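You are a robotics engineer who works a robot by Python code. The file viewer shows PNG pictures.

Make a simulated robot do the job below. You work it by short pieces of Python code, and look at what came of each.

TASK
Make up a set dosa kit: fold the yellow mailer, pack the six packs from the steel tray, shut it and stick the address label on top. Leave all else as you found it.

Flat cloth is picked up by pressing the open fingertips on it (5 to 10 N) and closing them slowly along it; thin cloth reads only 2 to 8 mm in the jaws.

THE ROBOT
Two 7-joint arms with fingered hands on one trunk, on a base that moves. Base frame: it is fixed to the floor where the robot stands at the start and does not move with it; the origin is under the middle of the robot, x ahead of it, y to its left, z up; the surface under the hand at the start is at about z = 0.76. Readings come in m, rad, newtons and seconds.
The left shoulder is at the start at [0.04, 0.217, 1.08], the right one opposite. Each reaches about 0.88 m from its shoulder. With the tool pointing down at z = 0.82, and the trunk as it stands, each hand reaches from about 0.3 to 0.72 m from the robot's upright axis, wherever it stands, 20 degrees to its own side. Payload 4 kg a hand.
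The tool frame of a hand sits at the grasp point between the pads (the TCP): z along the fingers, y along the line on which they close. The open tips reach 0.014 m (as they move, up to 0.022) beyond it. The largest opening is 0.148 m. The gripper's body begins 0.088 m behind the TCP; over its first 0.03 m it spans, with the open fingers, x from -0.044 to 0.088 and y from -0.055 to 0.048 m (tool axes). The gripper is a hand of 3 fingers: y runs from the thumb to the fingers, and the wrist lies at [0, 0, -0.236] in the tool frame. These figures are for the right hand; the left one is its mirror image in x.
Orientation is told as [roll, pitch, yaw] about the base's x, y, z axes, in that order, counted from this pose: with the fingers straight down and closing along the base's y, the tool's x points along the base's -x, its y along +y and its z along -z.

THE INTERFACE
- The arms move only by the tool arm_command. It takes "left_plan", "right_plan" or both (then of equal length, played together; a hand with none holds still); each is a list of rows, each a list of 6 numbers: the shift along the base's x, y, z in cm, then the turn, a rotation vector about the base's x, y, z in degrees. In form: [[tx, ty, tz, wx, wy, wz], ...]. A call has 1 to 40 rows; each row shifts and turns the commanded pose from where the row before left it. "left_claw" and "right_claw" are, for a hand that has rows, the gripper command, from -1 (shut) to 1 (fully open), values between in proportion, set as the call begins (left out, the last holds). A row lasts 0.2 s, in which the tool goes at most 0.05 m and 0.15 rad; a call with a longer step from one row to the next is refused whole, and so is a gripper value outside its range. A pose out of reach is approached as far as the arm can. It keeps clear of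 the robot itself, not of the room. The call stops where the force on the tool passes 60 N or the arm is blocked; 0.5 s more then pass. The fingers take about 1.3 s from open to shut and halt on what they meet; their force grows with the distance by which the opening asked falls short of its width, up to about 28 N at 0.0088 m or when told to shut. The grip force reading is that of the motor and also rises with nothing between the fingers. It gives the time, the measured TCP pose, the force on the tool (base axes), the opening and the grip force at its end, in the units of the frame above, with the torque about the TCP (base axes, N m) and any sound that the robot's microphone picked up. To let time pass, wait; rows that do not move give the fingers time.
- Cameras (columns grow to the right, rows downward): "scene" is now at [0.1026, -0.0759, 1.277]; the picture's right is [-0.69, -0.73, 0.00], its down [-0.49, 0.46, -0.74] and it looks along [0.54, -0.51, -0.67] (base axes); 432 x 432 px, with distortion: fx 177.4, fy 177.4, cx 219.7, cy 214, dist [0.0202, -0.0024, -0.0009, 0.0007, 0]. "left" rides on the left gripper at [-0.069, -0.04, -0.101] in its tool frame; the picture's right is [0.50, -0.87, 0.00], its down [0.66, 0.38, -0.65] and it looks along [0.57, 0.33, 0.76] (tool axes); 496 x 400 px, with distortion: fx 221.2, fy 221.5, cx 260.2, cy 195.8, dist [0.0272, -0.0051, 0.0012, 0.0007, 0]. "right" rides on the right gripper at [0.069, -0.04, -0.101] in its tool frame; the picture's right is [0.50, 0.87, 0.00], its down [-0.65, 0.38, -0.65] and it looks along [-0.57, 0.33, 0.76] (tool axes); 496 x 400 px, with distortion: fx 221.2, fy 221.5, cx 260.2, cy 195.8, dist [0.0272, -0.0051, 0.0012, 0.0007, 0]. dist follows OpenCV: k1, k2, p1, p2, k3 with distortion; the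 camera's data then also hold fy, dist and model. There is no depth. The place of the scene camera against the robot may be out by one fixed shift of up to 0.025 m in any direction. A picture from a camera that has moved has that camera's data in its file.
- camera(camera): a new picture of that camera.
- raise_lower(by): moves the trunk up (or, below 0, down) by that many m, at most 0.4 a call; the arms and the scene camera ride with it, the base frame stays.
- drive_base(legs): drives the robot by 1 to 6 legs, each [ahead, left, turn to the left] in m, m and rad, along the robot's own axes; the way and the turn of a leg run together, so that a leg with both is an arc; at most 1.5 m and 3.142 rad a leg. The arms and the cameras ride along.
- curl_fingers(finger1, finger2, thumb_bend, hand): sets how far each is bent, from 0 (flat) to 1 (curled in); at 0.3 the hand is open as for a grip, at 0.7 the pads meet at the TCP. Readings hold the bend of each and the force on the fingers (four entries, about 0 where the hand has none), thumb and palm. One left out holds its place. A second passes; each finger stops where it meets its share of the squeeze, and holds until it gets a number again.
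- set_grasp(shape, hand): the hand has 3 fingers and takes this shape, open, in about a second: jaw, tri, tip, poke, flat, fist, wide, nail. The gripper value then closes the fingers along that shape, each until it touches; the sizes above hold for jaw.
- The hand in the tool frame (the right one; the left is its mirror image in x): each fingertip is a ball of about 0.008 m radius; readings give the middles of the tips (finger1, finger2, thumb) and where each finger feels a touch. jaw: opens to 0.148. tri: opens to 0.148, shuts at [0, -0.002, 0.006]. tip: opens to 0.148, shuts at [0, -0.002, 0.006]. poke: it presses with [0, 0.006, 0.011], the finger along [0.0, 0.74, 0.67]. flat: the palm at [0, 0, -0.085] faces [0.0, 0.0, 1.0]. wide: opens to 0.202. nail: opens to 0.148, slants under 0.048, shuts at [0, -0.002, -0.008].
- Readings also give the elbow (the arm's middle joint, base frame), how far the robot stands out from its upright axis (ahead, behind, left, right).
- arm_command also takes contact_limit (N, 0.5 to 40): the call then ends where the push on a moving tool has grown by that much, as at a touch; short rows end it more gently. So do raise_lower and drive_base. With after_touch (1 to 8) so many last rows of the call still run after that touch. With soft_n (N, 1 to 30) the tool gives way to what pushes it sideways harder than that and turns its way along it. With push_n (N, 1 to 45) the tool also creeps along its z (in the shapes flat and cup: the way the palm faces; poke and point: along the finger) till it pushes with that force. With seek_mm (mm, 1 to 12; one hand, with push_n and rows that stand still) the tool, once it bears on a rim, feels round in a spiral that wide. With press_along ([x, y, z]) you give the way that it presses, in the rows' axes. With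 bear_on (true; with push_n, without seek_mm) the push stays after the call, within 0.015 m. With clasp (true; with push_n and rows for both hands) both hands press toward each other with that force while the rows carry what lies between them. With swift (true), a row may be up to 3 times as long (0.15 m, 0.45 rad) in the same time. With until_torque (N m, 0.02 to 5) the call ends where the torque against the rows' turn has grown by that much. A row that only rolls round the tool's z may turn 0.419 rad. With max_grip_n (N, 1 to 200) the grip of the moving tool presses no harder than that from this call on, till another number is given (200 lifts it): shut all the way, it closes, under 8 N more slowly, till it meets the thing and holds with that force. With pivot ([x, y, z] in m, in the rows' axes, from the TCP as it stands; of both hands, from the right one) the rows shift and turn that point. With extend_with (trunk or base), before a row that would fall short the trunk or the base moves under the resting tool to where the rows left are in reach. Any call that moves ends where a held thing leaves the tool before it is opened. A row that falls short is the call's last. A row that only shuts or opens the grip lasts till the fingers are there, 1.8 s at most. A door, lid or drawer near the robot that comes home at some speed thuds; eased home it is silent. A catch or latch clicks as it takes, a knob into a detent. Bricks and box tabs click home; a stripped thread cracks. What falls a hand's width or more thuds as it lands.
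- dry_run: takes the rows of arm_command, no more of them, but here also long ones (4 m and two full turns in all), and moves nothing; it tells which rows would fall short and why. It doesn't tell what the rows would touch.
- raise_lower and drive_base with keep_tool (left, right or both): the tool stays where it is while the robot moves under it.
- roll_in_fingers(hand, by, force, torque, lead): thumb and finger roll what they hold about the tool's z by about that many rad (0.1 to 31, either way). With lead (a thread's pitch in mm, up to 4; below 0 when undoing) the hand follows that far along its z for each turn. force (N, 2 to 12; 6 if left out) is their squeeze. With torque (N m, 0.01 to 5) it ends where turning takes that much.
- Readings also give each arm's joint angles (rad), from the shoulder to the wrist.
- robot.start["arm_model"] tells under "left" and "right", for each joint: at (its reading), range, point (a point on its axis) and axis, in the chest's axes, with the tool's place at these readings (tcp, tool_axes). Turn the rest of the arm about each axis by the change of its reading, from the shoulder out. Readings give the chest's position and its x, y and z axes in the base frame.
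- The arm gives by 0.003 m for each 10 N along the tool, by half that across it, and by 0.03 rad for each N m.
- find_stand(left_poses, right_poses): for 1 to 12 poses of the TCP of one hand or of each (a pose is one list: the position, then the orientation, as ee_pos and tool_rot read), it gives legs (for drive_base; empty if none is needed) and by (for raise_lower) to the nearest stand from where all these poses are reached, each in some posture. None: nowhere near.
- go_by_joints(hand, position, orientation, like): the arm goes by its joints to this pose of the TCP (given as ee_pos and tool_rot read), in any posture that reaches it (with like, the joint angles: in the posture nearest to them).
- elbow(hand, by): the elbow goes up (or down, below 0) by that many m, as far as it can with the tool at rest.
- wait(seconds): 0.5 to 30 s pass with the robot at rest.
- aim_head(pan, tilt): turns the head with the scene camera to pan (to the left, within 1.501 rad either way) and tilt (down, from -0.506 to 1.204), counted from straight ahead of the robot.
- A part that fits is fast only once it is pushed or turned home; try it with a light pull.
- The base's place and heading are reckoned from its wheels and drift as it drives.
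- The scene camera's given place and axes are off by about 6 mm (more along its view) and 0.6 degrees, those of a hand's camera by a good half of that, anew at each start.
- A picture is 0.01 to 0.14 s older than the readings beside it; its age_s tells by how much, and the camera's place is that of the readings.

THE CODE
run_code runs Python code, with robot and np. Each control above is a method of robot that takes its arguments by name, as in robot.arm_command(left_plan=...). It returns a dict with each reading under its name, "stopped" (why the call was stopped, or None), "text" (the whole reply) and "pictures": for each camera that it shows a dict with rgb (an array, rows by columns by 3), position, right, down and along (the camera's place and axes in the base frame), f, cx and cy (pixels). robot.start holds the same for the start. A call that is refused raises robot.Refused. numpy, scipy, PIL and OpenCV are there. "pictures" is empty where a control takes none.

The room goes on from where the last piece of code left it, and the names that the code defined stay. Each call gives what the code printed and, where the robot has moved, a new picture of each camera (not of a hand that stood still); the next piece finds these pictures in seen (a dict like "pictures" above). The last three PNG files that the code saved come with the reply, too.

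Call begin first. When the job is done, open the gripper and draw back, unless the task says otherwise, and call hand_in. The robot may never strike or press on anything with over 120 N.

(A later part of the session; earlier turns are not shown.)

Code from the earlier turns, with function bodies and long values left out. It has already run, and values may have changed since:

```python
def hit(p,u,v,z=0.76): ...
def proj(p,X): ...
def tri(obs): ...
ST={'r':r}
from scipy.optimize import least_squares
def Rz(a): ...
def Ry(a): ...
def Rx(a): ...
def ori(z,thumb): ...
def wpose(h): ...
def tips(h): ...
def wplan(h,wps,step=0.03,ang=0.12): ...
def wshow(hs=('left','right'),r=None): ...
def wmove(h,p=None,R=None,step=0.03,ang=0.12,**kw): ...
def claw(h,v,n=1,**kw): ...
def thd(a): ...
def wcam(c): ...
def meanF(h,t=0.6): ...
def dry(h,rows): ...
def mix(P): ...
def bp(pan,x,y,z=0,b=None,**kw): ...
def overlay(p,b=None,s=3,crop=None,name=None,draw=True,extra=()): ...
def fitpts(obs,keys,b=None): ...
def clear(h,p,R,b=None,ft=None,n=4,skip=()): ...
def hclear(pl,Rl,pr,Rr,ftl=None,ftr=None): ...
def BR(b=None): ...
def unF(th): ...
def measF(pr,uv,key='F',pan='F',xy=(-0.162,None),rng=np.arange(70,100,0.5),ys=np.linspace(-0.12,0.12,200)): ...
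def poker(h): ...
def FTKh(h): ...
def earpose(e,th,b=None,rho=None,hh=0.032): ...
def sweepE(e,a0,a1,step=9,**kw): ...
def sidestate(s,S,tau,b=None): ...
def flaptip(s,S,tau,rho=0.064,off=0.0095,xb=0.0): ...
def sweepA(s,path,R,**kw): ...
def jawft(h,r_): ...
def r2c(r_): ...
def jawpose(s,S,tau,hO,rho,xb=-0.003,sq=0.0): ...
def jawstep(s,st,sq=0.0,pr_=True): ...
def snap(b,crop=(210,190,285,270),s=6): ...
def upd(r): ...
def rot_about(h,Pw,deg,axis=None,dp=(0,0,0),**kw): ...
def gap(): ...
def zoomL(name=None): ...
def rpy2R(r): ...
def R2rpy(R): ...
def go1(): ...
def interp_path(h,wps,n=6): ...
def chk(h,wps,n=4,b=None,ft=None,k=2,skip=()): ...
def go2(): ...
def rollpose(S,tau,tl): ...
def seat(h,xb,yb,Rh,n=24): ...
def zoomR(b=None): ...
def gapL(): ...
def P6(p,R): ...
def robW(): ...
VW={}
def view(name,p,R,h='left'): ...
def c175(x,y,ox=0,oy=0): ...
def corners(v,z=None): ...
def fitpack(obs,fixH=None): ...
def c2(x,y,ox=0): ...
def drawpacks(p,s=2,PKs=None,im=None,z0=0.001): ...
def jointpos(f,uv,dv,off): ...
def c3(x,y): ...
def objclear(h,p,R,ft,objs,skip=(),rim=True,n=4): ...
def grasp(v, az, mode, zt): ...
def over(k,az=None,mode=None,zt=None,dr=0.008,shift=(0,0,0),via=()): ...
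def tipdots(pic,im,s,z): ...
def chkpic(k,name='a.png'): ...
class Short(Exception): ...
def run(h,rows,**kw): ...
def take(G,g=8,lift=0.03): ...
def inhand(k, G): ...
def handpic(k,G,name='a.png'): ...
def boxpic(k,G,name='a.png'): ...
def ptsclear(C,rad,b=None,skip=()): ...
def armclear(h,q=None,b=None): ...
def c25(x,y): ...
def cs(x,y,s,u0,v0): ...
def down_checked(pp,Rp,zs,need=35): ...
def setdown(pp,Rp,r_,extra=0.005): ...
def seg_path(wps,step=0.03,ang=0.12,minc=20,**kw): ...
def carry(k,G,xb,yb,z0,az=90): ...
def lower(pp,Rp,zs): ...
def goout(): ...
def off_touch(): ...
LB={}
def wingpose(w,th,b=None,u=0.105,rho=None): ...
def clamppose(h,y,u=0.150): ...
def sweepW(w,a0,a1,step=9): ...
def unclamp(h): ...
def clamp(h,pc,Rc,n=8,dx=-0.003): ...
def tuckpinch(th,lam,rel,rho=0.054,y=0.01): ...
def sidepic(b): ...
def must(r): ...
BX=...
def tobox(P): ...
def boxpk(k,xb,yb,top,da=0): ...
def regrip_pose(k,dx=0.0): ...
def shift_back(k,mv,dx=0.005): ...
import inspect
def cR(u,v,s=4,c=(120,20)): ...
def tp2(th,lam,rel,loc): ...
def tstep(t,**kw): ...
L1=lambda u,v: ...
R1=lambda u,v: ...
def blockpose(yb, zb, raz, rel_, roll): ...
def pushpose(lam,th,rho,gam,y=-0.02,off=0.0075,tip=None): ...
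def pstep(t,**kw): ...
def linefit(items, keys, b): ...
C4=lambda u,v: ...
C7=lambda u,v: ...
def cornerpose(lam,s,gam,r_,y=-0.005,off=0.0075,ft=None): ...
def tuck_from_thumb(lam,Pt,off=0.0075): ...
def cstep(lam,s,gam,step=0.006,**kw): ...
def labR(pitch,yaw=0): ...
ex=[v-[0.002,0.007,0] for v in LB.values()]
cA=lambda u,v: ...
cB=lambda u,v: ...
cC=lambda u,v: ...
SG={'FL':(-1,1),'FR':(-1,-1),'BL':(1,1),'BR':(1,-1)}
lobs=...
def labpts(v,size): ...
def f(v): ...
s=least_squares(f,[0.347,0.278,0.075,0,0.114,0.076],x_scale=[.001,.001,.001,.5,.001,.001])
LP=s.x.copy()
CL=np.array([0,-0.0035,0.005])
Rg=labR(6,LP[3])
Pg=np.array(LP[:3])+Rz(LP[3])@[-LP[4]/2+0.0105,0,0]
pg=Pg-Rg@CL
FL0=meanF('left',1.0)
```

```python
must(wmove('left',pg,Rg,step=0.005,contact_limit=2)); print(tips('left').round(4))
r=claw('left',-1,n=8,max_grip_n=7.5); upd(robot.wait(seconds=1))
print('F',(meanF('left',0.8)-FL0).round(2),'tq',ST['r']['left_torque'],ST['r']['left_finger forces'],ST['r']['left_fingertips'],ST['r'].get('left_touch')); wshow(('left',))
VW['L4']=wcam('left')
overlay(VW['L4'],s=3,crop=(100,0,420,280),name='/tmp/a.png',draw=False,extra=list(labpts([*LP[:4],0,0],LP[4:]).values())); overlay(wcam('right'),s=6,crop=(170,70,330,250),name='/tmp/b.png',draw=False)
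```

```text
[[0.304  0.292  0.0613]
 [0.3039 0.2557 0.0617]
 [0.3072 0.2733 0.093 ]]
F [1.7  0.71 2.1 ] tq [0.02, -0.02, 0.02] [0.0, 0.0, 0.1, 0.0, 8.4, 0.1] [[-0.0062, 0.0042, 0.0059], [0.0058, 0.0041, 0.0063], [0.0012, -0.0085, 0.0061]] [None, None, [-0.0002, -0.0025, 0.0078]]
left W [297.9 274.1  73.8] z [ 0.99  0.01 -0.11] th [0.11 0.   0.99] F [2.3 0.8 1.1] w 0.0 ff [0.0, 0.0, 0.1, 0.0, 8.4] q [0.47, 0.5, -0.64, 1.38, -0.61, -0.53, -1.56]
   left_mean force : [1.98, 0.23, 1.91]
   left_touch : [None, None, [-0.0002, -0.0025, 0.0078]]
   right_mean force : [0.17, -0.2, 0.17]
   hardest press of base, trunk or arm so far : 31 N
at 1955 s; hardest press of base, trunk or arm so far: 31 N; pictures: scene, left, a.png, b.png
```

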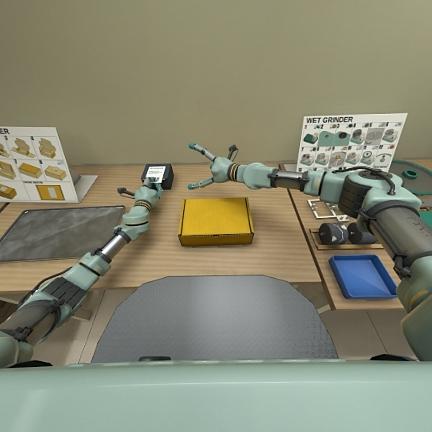

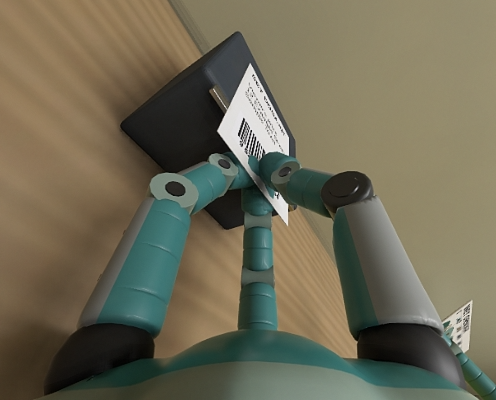

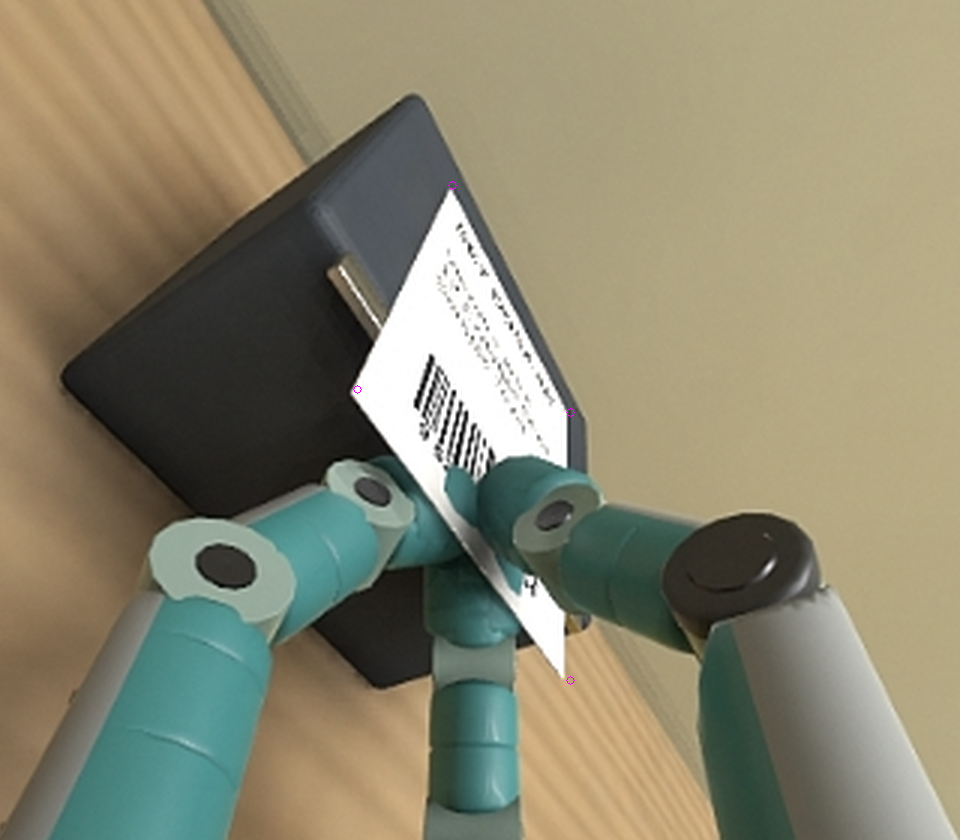

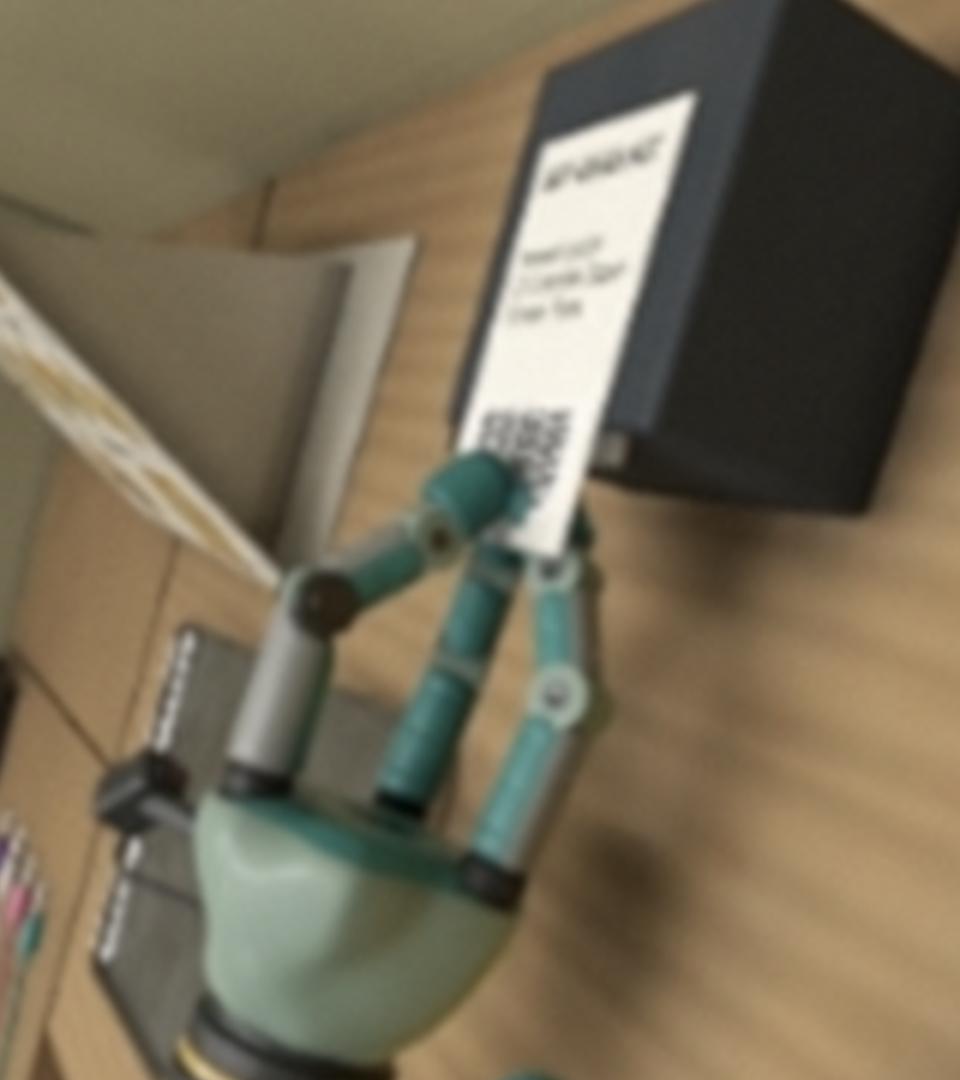

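```python
pl0,Rl0=wpose('left')
for d in (0.003,0.007,0.015,0.03):
    r=wmove('left',pl0+[-d,0,0.001+0.3*d],Rl0,step=0.003); F=meanF('left',0.6)-FL0
    print(d,F.round(1),ST['r']['left_finger forces'],r['stopped'],[(k,v) for k,v in r.items() if 'sound' in k or 'hear' in k])
    if np.linalg.norm(F)>9 or r['stopped']: break
VW['L5']=wcam('left')
overlay(VW['L5'],s=3,crop=(100,0,420,280),name='/tmp/a.png',draw=False); overlay(wcam('right'),s=6,crop=(170,70,330,250),name='/tmp/b.png',draw=False)
```

```text
0.003 [-0.4 -0.3  0.4] [0.0, 0.1, 0.0, 0.1, 8.0, 0.0] None []
0.007 [-0.3 -0.1  0.4] [0.0, 0.0, 0.0, 0.0, 7.8, 0.0] None []
0.015 [-0.1 -0.1 -0. ] [0.1, 0.0, 0.0, 0.0, 7.7, 0.0] None []
0.03 [-0.2  0.5  0.6] [0.1, 0.0, 0.1, 0.1, 7.8, 0.0] None []
at 1962 s; hardest press of base, trunk or arm so far: 31 N; pictures: scene, left, a.png, b.png
```

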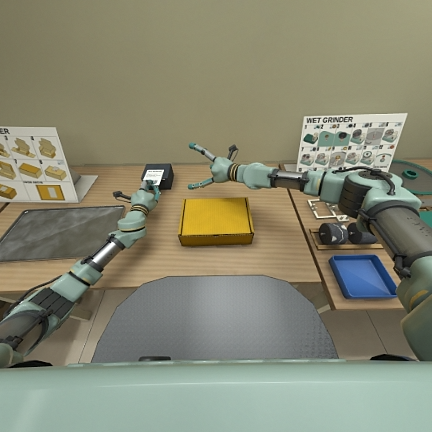

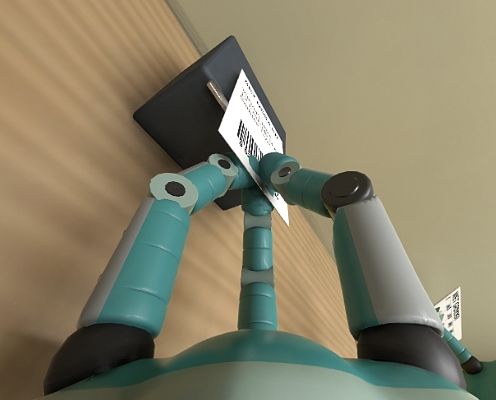

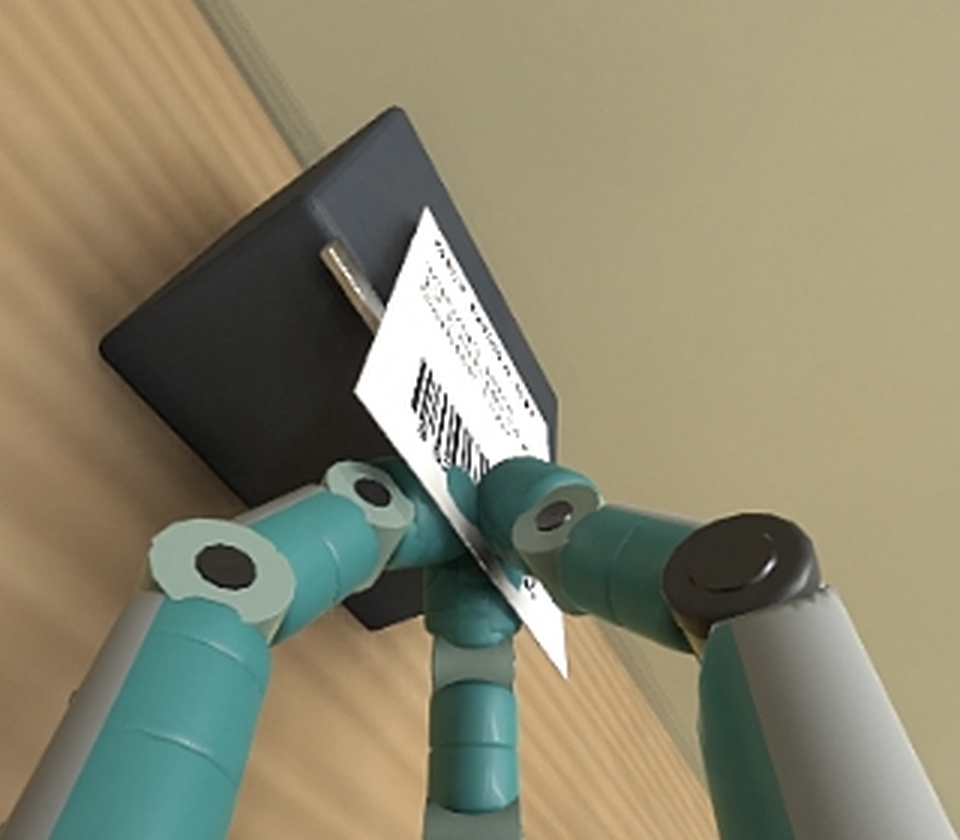

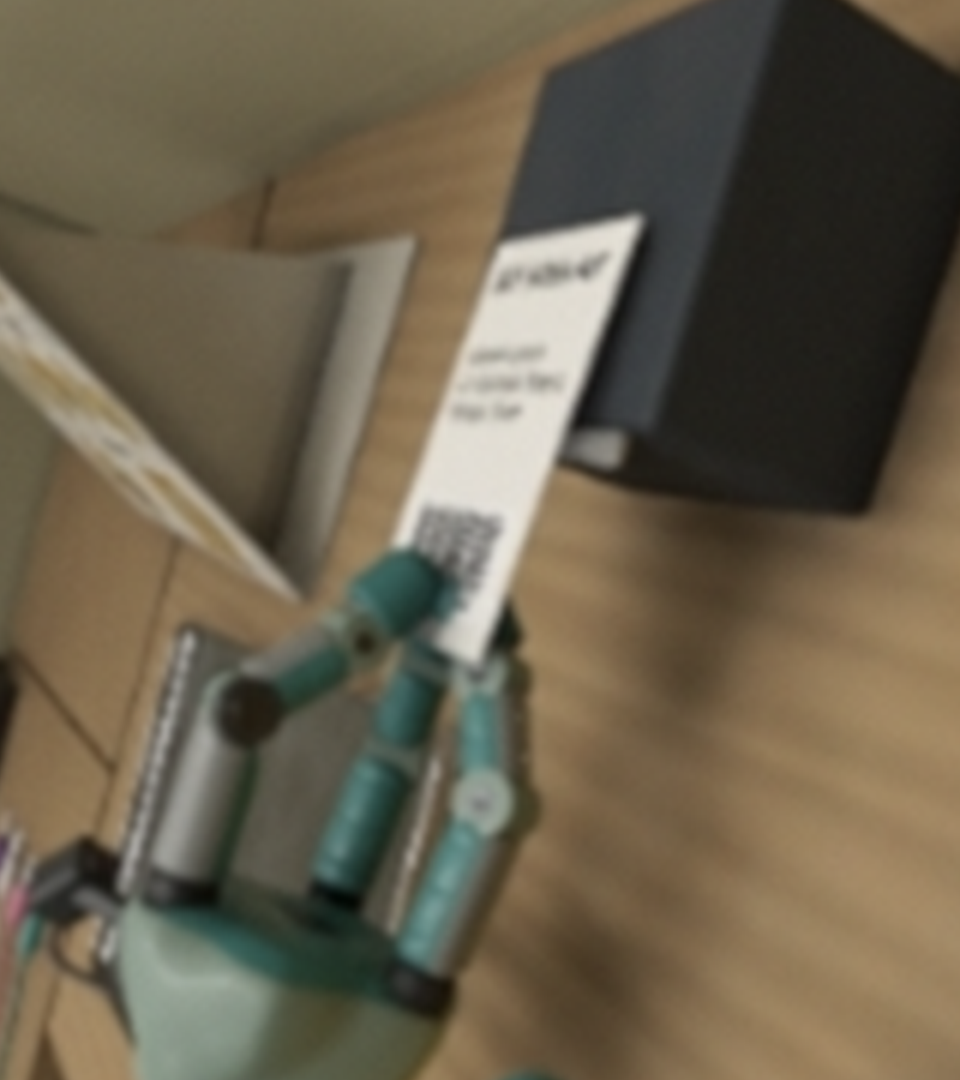

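```python
pl,Rl=wpose('left'); must(wmove('left',pl+[-0.015,0,0.025],Rl,step=0.005))
must(wmove('left',pl+[-0.04,0,0.06],Rl,step=0.01)); upd(robot.wait(seconds=1))
VW['L6']=wcam('left'); VW['R6']=wcam('right'); wshow()
overlay(VW['L6'],s=5,crop=(170,40,330,250),name='/tmp/a.png',draw=False); overlay(VW['R6'],s=6,crop=(140,90,300,270),name='/tmp/b.png',draw=False)
```

```text
left W [228.2 275.2 144.8] z [ 0.99  0.01 -0.1 ] th [ 0.1  -0.    0.99] F [-0.4  0.3 -0.1] w 0.0 ff [0.1, 0.0, 0.0, 0.0, 7.6] q [0.38, 0.69, -0.65, 1.86, -0.26, -0.86, -1.67]
right W [268.7  61.7 171.8] z [ 0.55  0.8  -0.25] th [0.14 0.21 0.97] F [-0.  -0.9 -0.2] w 0.1476 ff [0.1, 0.1, 0.0, 0.0, 0.1] q [1.28, 0.39, -1.68, 1.33, 1.89, 0.03, 2.59]
   left_mean force : [0.13, 0.2, 0.12]
   left_touch : [None, None, [-0.0003, -0.0027, 0.0055]]
   right_mean force : [-0.23, 0.21, -0.1]
   hardest press of base, trunk or arm so far : 31 N
at 1967 s; hardest press of base, trunk or arm so far: 31 N; pictures: scene, left, a.png, b.png
```

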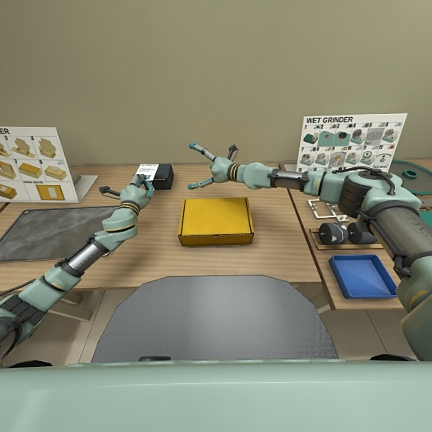

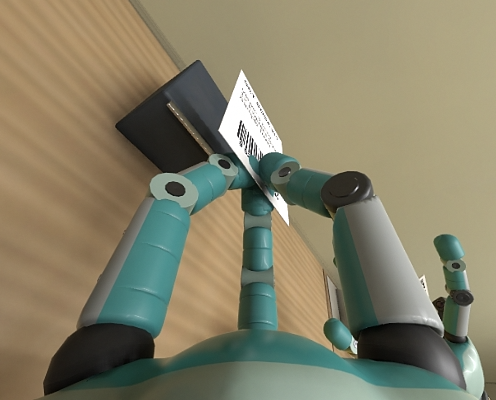

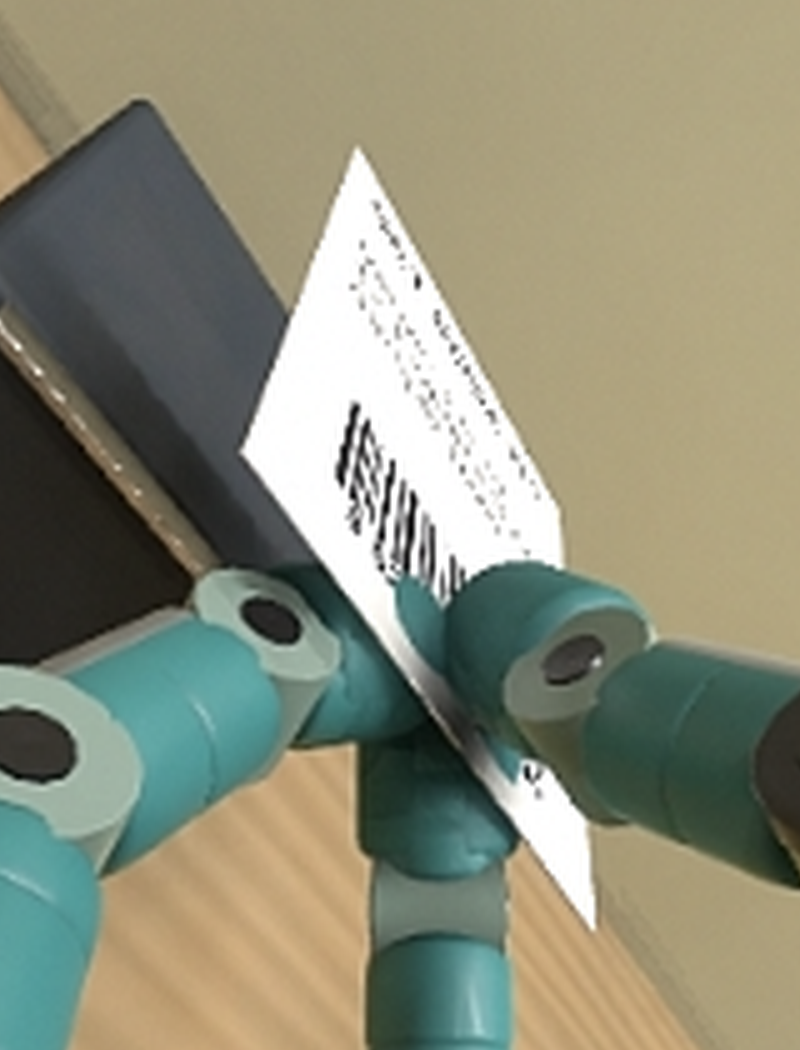

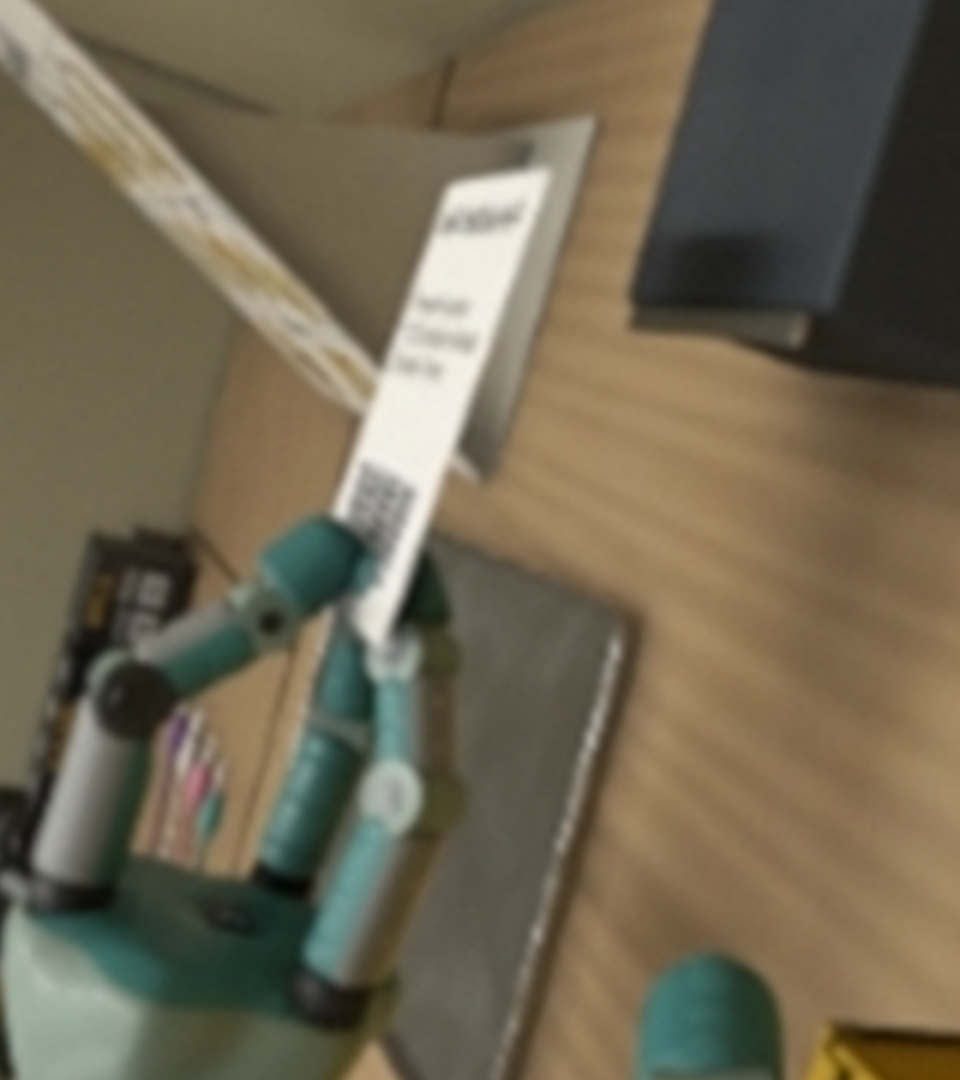

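```python
cA=lambda u,v:cR(u,v,5,(170,40)); cB=lambda u,v:cR(u,v,6,(140,90))
lobs=[(VW['L6'],'FL',cA(241,453)),(VW['L6'],'FR',cA(595,935)),(VW['L6'],'BL',cA(359,144)),(VW['L6'],'BR',cA(559,508)),(VW['R6'],'BR',cB(552,167)),(VW['R6'],'BL',cB(446,184)),(VW['R6'],'FR',cB(380,648))]
LS=LP[4:6]
def f(v):
    P=labpts(v,LS); return np.concatenate([proj(p,P[k])[0]-np.array(uv) for p,k,uv in lobs])
s=least_squares(f,[0.28,0.275,0.142,0,6,0],x_scale=[.001,.001,.001,.5,.5,.5]); print(s.x.round(4),s.fun.round(1))
pl,Rl=wpose('left'); Rlab=Rz(s.x[3])@Ry(s.x[4])@Rx(s.x[5]); LT=(Rl.T@Rlab,Rl.T@(s.x[:3]-pl)); print(LT[0].round(3),(LT[1]*1000).round(1))
print('lid centre',bp('lid',0.2445,0,-0.0015),'front',bp('lid',0.326,0,-0.0015),'back',bp('lid',0.163,0,-0.0015))
def placepose(tilt,dz=0.0,dx=0.0,dy=0.0,dyaw=0.0):
    C=bp('lid',0.2445,0,-0.0015); far=C+BR()@[LS[0]/2+dx,dy,0]; far[2]=bp('lid',0.2445-LS[0]/2,0,-0.0015)[2]+0.0005+dz
    Rlab=Rz(BX['yaw']+dyaw)@Ry(tilt); c=far-Rlab@[LS[0]/2,0,0]; R=Rlab@LT[0].T; return c-R@LT[1],R
for tilt in (8,10,12,14,16):
    p,R=placepose(tilt); print(tilt,(p*1000).round(),'wrist',((p-0.236*R[:,2])*1000).round(),clear('left',p,R,n=3),'| open',clear('left',p,R,n=2,ft=jawft('left',0.016)))
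p,R=placepose(13); dry('left',wplan('left',[(np.array([0.15,0.12,0.17]),R),(p+[0,0,0.04],R),(p,R),(p-0.06*R[:,2],R)],step=0.04,ang=0.14))
```

```text
[0.2795 0.2769 0.1416 0.49   3.9085 0.4722] [-0.  -0.2  0.3  0.2 -0.  -0.4  0.3  0.   0.3 -0.6  0.6  0.3  0.5  0.8]
[[ 0.002 -1.     0.004]
 [-0.035 -0.004 -0.999]
 [ 0.999  0.002 -0.035]] [-1.2 -2.1 51.3]
lid centre [ 0.10825139 -0.00036323  0.07913689] front [ 0.02679298 -0.00152441  0.0768067 ] back [0.1897098  0.00079795 0.08146709]
8 [58. -2. 96.] wrist [-174.   -6.  137.] f1p-F:-8 f2p-F:-7 f1m-F:-2 | open f1p-F:-9 f2p-F:-9
10 [ 58.  -2. 100.] wrist [-172.   -6.  149.] f1p-F:-3 f2p-F:-2 f1m-F:2 | open f1p-F:-6 f2p-F:-5
12 [ 59.  -2. 104.] wrist [-170.   -6.  161.] f1p-F:2 f2p-F:3 f1m-F:6 | open f1p-F:-1 f2p-F:0
14 [ 60.  -2. 107.] wrist [-167.   -6.  172.] f1p-F:7 f2p-F:8 f1m-F:11 | open f1p-F:4 f2p-F:5
16 [ 61.  -2. 111.] wrist [-163.   -6.  184.] f1p-F:13 f2p-F:13 f1m-F:16 | open f1p-F:10 f2p-F:10
13 every row is in reach
at 1967 s; hardest press of base, trunk or arm so far: 31 N; pictures: scene
```

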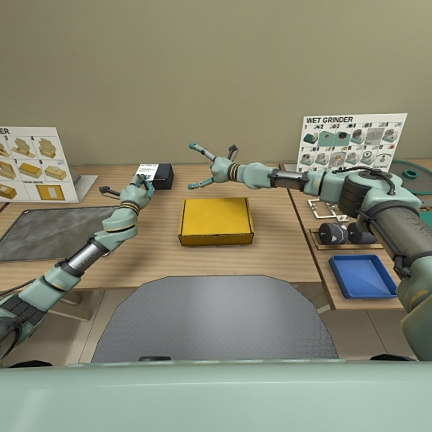

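```python
prr,Rrr=wpose('right')
wps=[(np.array([0.22,-0.08,0.24]),ori([0.45,0.6,-0.65],[0.3,0.5,0.8])),(np.array([0.16,-0.2,0.26]),ori([0.1,0.2,-1],thd(110))),(np.array([0.16,-0.2,0.26]),ori([0.1,0.2,-1],thd(220))),(np.array([0.18,-0.16,0.24]),ori([0.1,0.35,-1],thd(330)))]
rows=wplan('right',wps,step=0.04,ang=0.145)
if dry('right',rows): must(run('right',rows))
pl,Rl=wpose('left'); must(wmove('left',[0.22,0.22,0.18],Rl,step=0.015))
print(robW())
r=upd(robot.drive_base(legs=[[-0.07,0,0]])); print(r['stopped'],robW()); wshow()
VW['b1']=wcam('right'); VW['b2']=wcam('left'); VW['b3']=wcam('scene')
overlay(VW['b1'],s=2.5,name='/tmp/a.png'); overlay(VW['b2'],s=2,name='/tmp/b.png'); overlay(VW['b3'],s=7,crop=(160,150,280,250),name='/tmp/c.png')
```

```text
41 every row is in reach
(array([-0.41053334, -0.00490185]), np.float64(-0.05915590261646564))
None (array([-0.47945149, -0.00308824]), np.float64(-0.11645168212954715))
left W [149.4 219.8 179.8] z [ 0.99  0.01 -0.1 ] th [ 0.1  -0.    0.99] F [-0.2 -0.5 -0.7] w 0.0 ff [0.0, 0.0, 0.0, 0.1, 7.7] q [0.42, 0.59, -0.67, 1.98, -0.14, -1.07, -1.76]
right W [ 109.5 -159.7  239. ] z [ 0.09  0.33 -0.94] th [ 0.88 -0.47 -0.08] F [0.3 0.2 0.4] w 0.1476 ff [0.0, 0.0, 0.1, 0.0, 0.0] q [1.47, 0.62, -1.24, 1.45, 2.19, -1.83, -1.24]
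   left_touch : [None, None, [0.0006, -0.0033, 0.0058]]
   hardest press of base, trunk or arm so far : 31 N
at 1980 s; hardest press of base, trunk or arm so far: 31 N; pictures: scene, right, left, a.png, b.png, c.png
```

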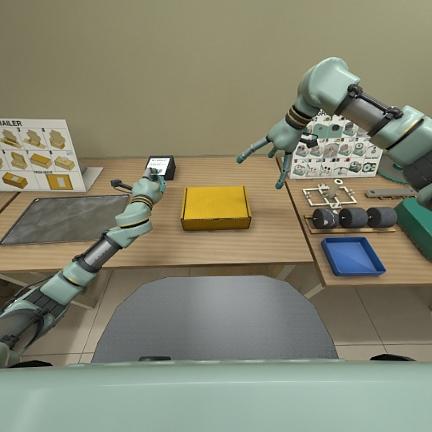

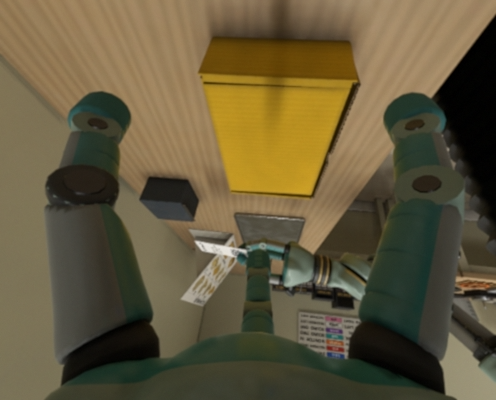

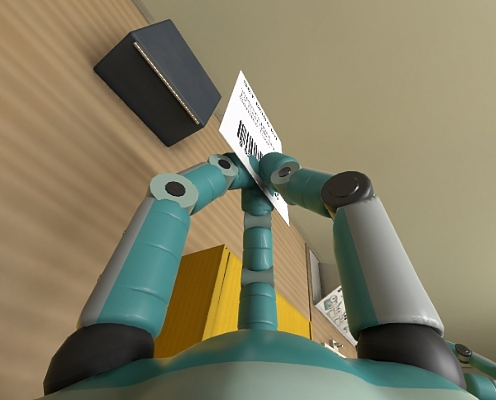

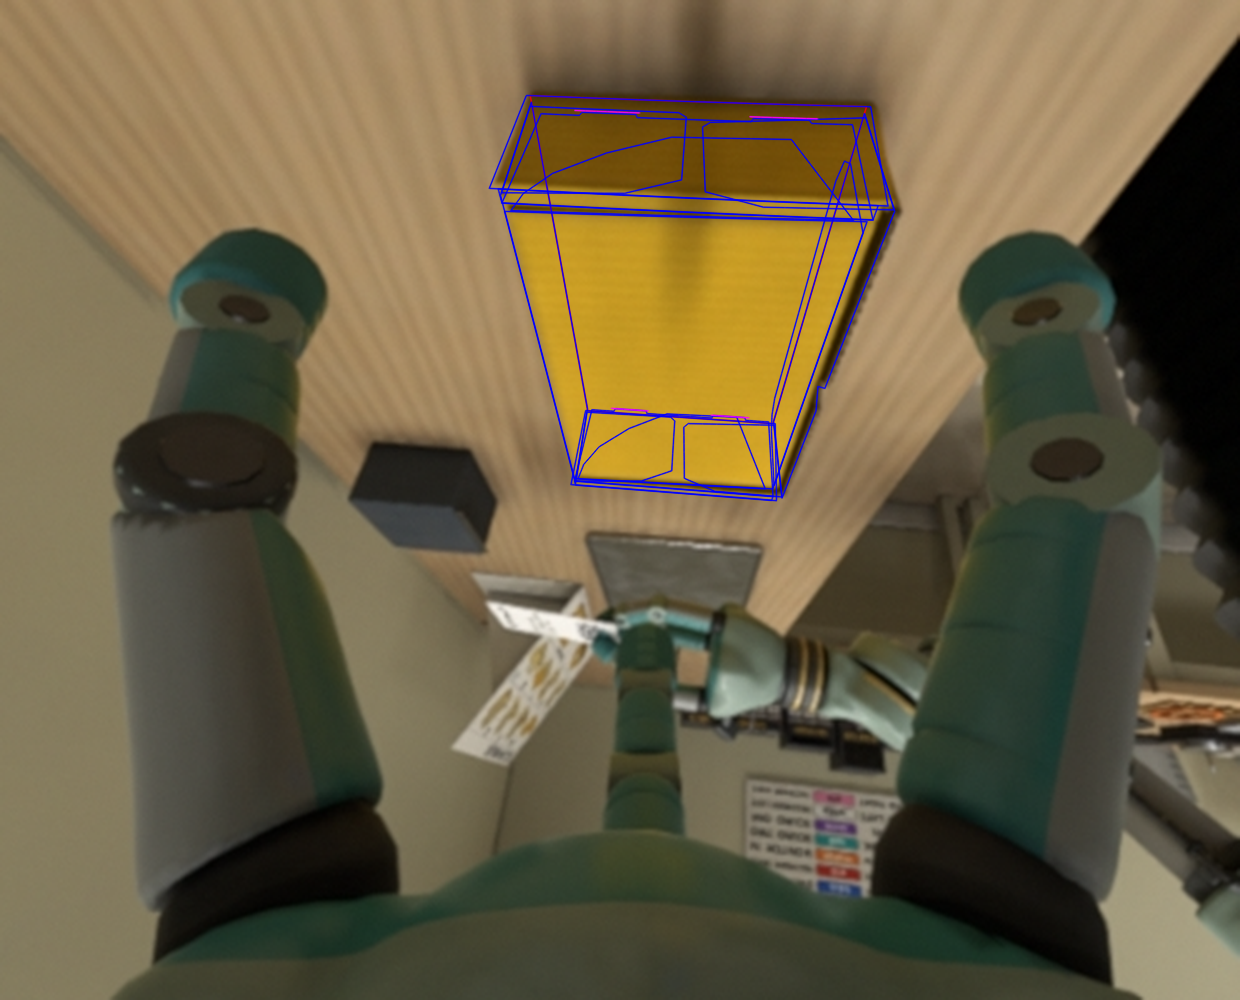

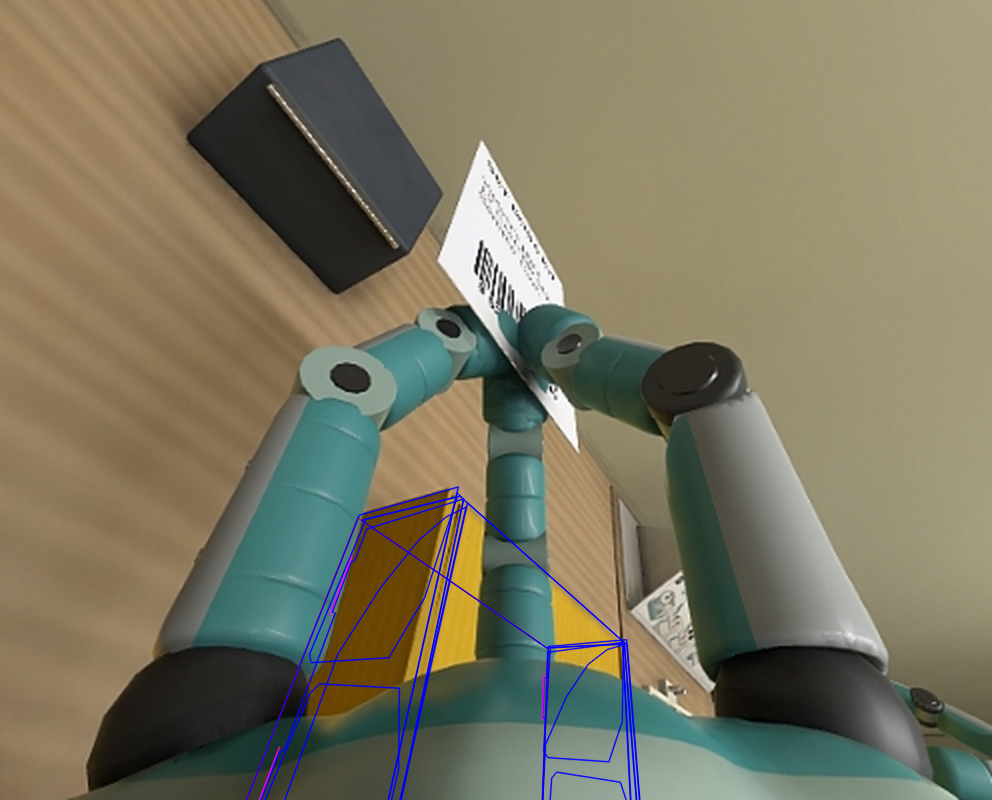

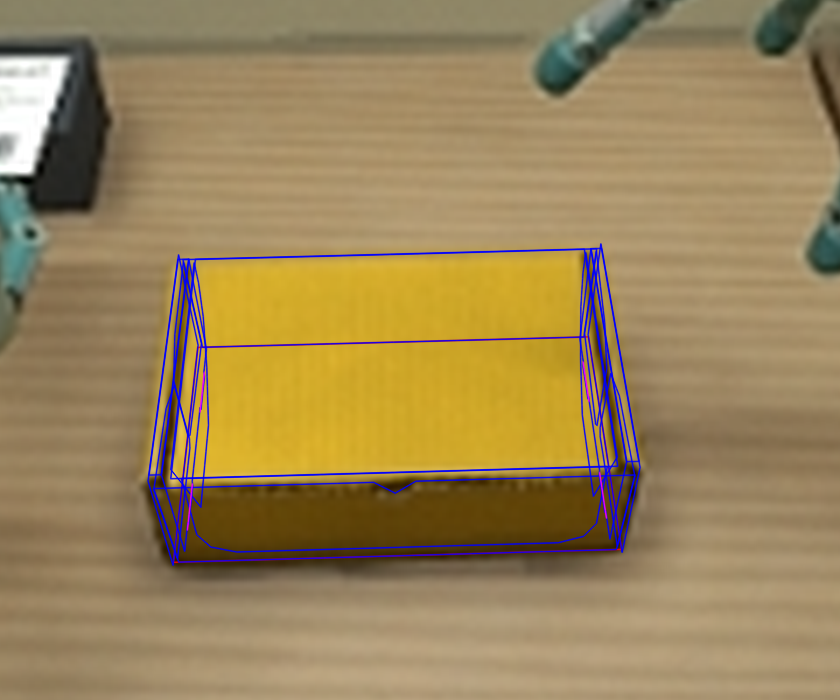

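```python
overlay(VW['b1'],s=6,crop=(190,25,370,210),name='/tmp/a.png',draw=False); overlay(VW['b3'],s=9,crop=(172,175,262,240),name='/tmp/b.png',draw=False); overlay(VW['b2'],s=6,crop=(160,230,330,340),name='/tmp/c.png',draw=False)
```

```text
at 1980 s; hardest press of base, trunk or arm so far: 31 N; pictures: a.png, b.png, c.png
```

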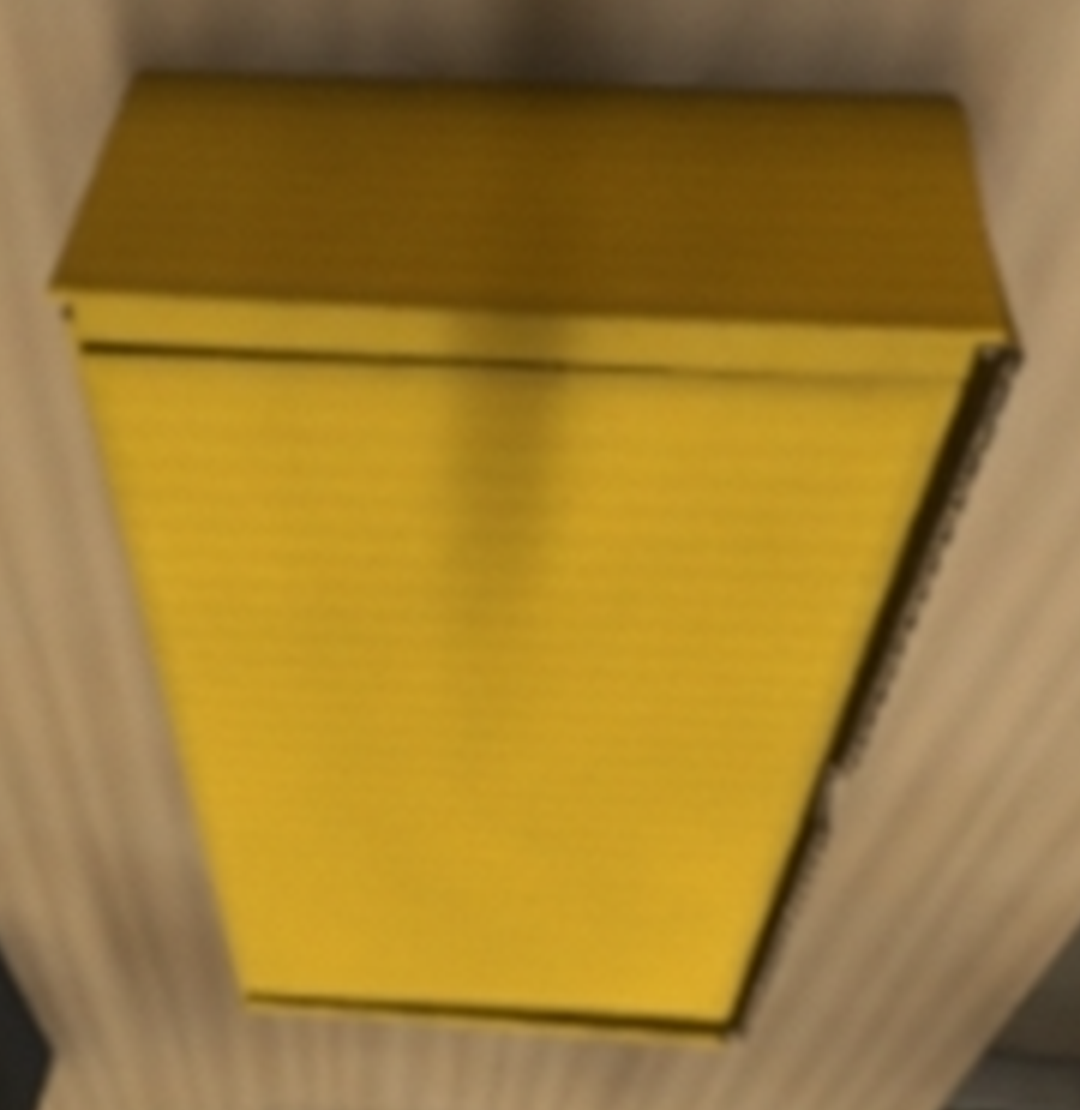

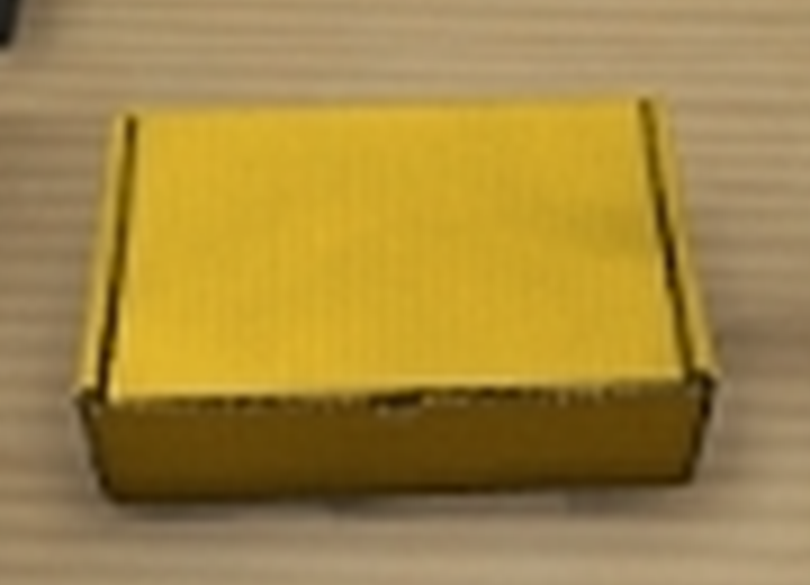

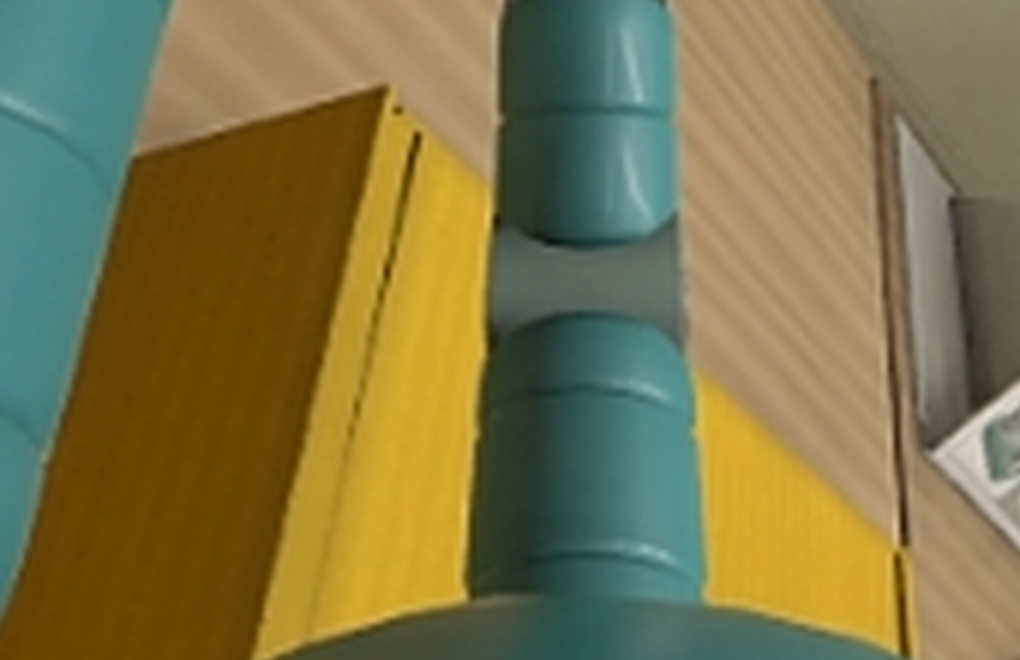

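```python
cA=lambda u,v:cR(u,v,6,(190,25)); cB=lambda u,v:cR(u,v,9,(172,175)); cC=lambda u,v:cR(u,v,6,(160,230))
a,s_,l_=VW['b1'],VW['b3'],VW['b2']
obs=[(a,'SR',(0.086,-0.129),cA(137,73)),(a,'SR',(-0.086,-0.129),cA(958,97)),(a,'SR',(0.086,-0.207),cA(50,288)),(a,'SR',(-0.086,-0.207),cA(1003,333)),
(a,'lid',(0.163,-0.1175),cA(84,355)),(a,'lid',(0.326,-0.1175),cA(958,385)),(a,'lid',(0.163,0.1175),cA(246,993)),(a,'lid',(0.326,0.1175),cA(726,1015)),
(s_,'lid',(0.163,0.1175),cB(135,113)),(s_,'lid',(0.163,-0.1175),cB(640,100)),(s_,'lid',(0.326,0.1175),cB(112,391)),(s_,'lid',(0.326,-0.1175),cB(685,374)),
(l_,'SL',(0.086,0.207),cC(389,86)),(l_,'lid',(0.163,0.1175),cC(421,132)),(l_,'lid',(0.163,-0.1175),cC(895,547))]
b1=fitpts(obs,['x','y','yaw'],dict(BX)); BX.update(b1)
print('lid centre',bp('lid',0.2445,0,-0.0015))
p,R=placepose(14,dz=0.015)
wps=[(np.array([0.09,0.10,0.165]),R),(p+[0,0,0.02],R),(p,R)]
chk('left',wps,n=2); rows=wplan('left',wps,step=0.012,ang=0.06)
if dry('left',rows): must(run('left',rows))
print(armclear('left'),hclear(*wpose('left'),*wpose('right')))
def labnow():
    pl,Rl=wpose('left'); Rlab=Rl@LT[0]; c=pl+Rl@LT[1]; return [c+Rlab@[s[0]*LS[0]/2,s[1]*LS[1]/2,0] for s in SG.values()]
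def labtarget(): return [bp('lid',0.2445-s[0]*LS[0]/2,s[1]*LS[1]/2,-0.002) for s in SG.values()]
overlay(wcam('right'),s=4,crop=(170,20,420,240),name='/tmp/a.png',extra=labnow()+labtarget()); overlay(wcam('left'),s=2.5,name='/tmp/b.png',extra=labnow()+labtarget())
```

```text
{'x': 0.1055, 'y': -0.0007, 'yaw': 1.1} res [-1.   1.5  0.5  1.4 -0.9  2.5  0.1  1.3 -0.4  0.5 -0.8 -1.   0.1  1.
 -0.4  1.3  0.8 -0.1  0.3 -0.2 -0.   0.6  0.3  0.4  3.7  1.4  3.   1.7
  2.1  0.6]
lid centre [ 0.10569129 -0.00066168  0.07913689]
[120. 160. 172.] f2p-IL:68 f2p-SL:68
[ 90. 100. 165.] f1p-SL:64 f1p-sL:64
[ 74.  49. 154.] f1p-F:56 f1p-lid:57
[ 57.  -3. 142.] f1p-F:42 f2p-F:43
[ 57.  -3. 132.] f1p-F:32 f2p-F:33
[ 57.  -3. 122.] f1p-F:22 f2p-F:23
24 every row is in reach
((170, 'F'), array([-0.289,  0.226,  0.086])) (121, 'thp', 'f2T')
at 1986 s; hardest press of base, trunk or arm so far: 31 N; pictures: scene, left, a.png, b.png
```

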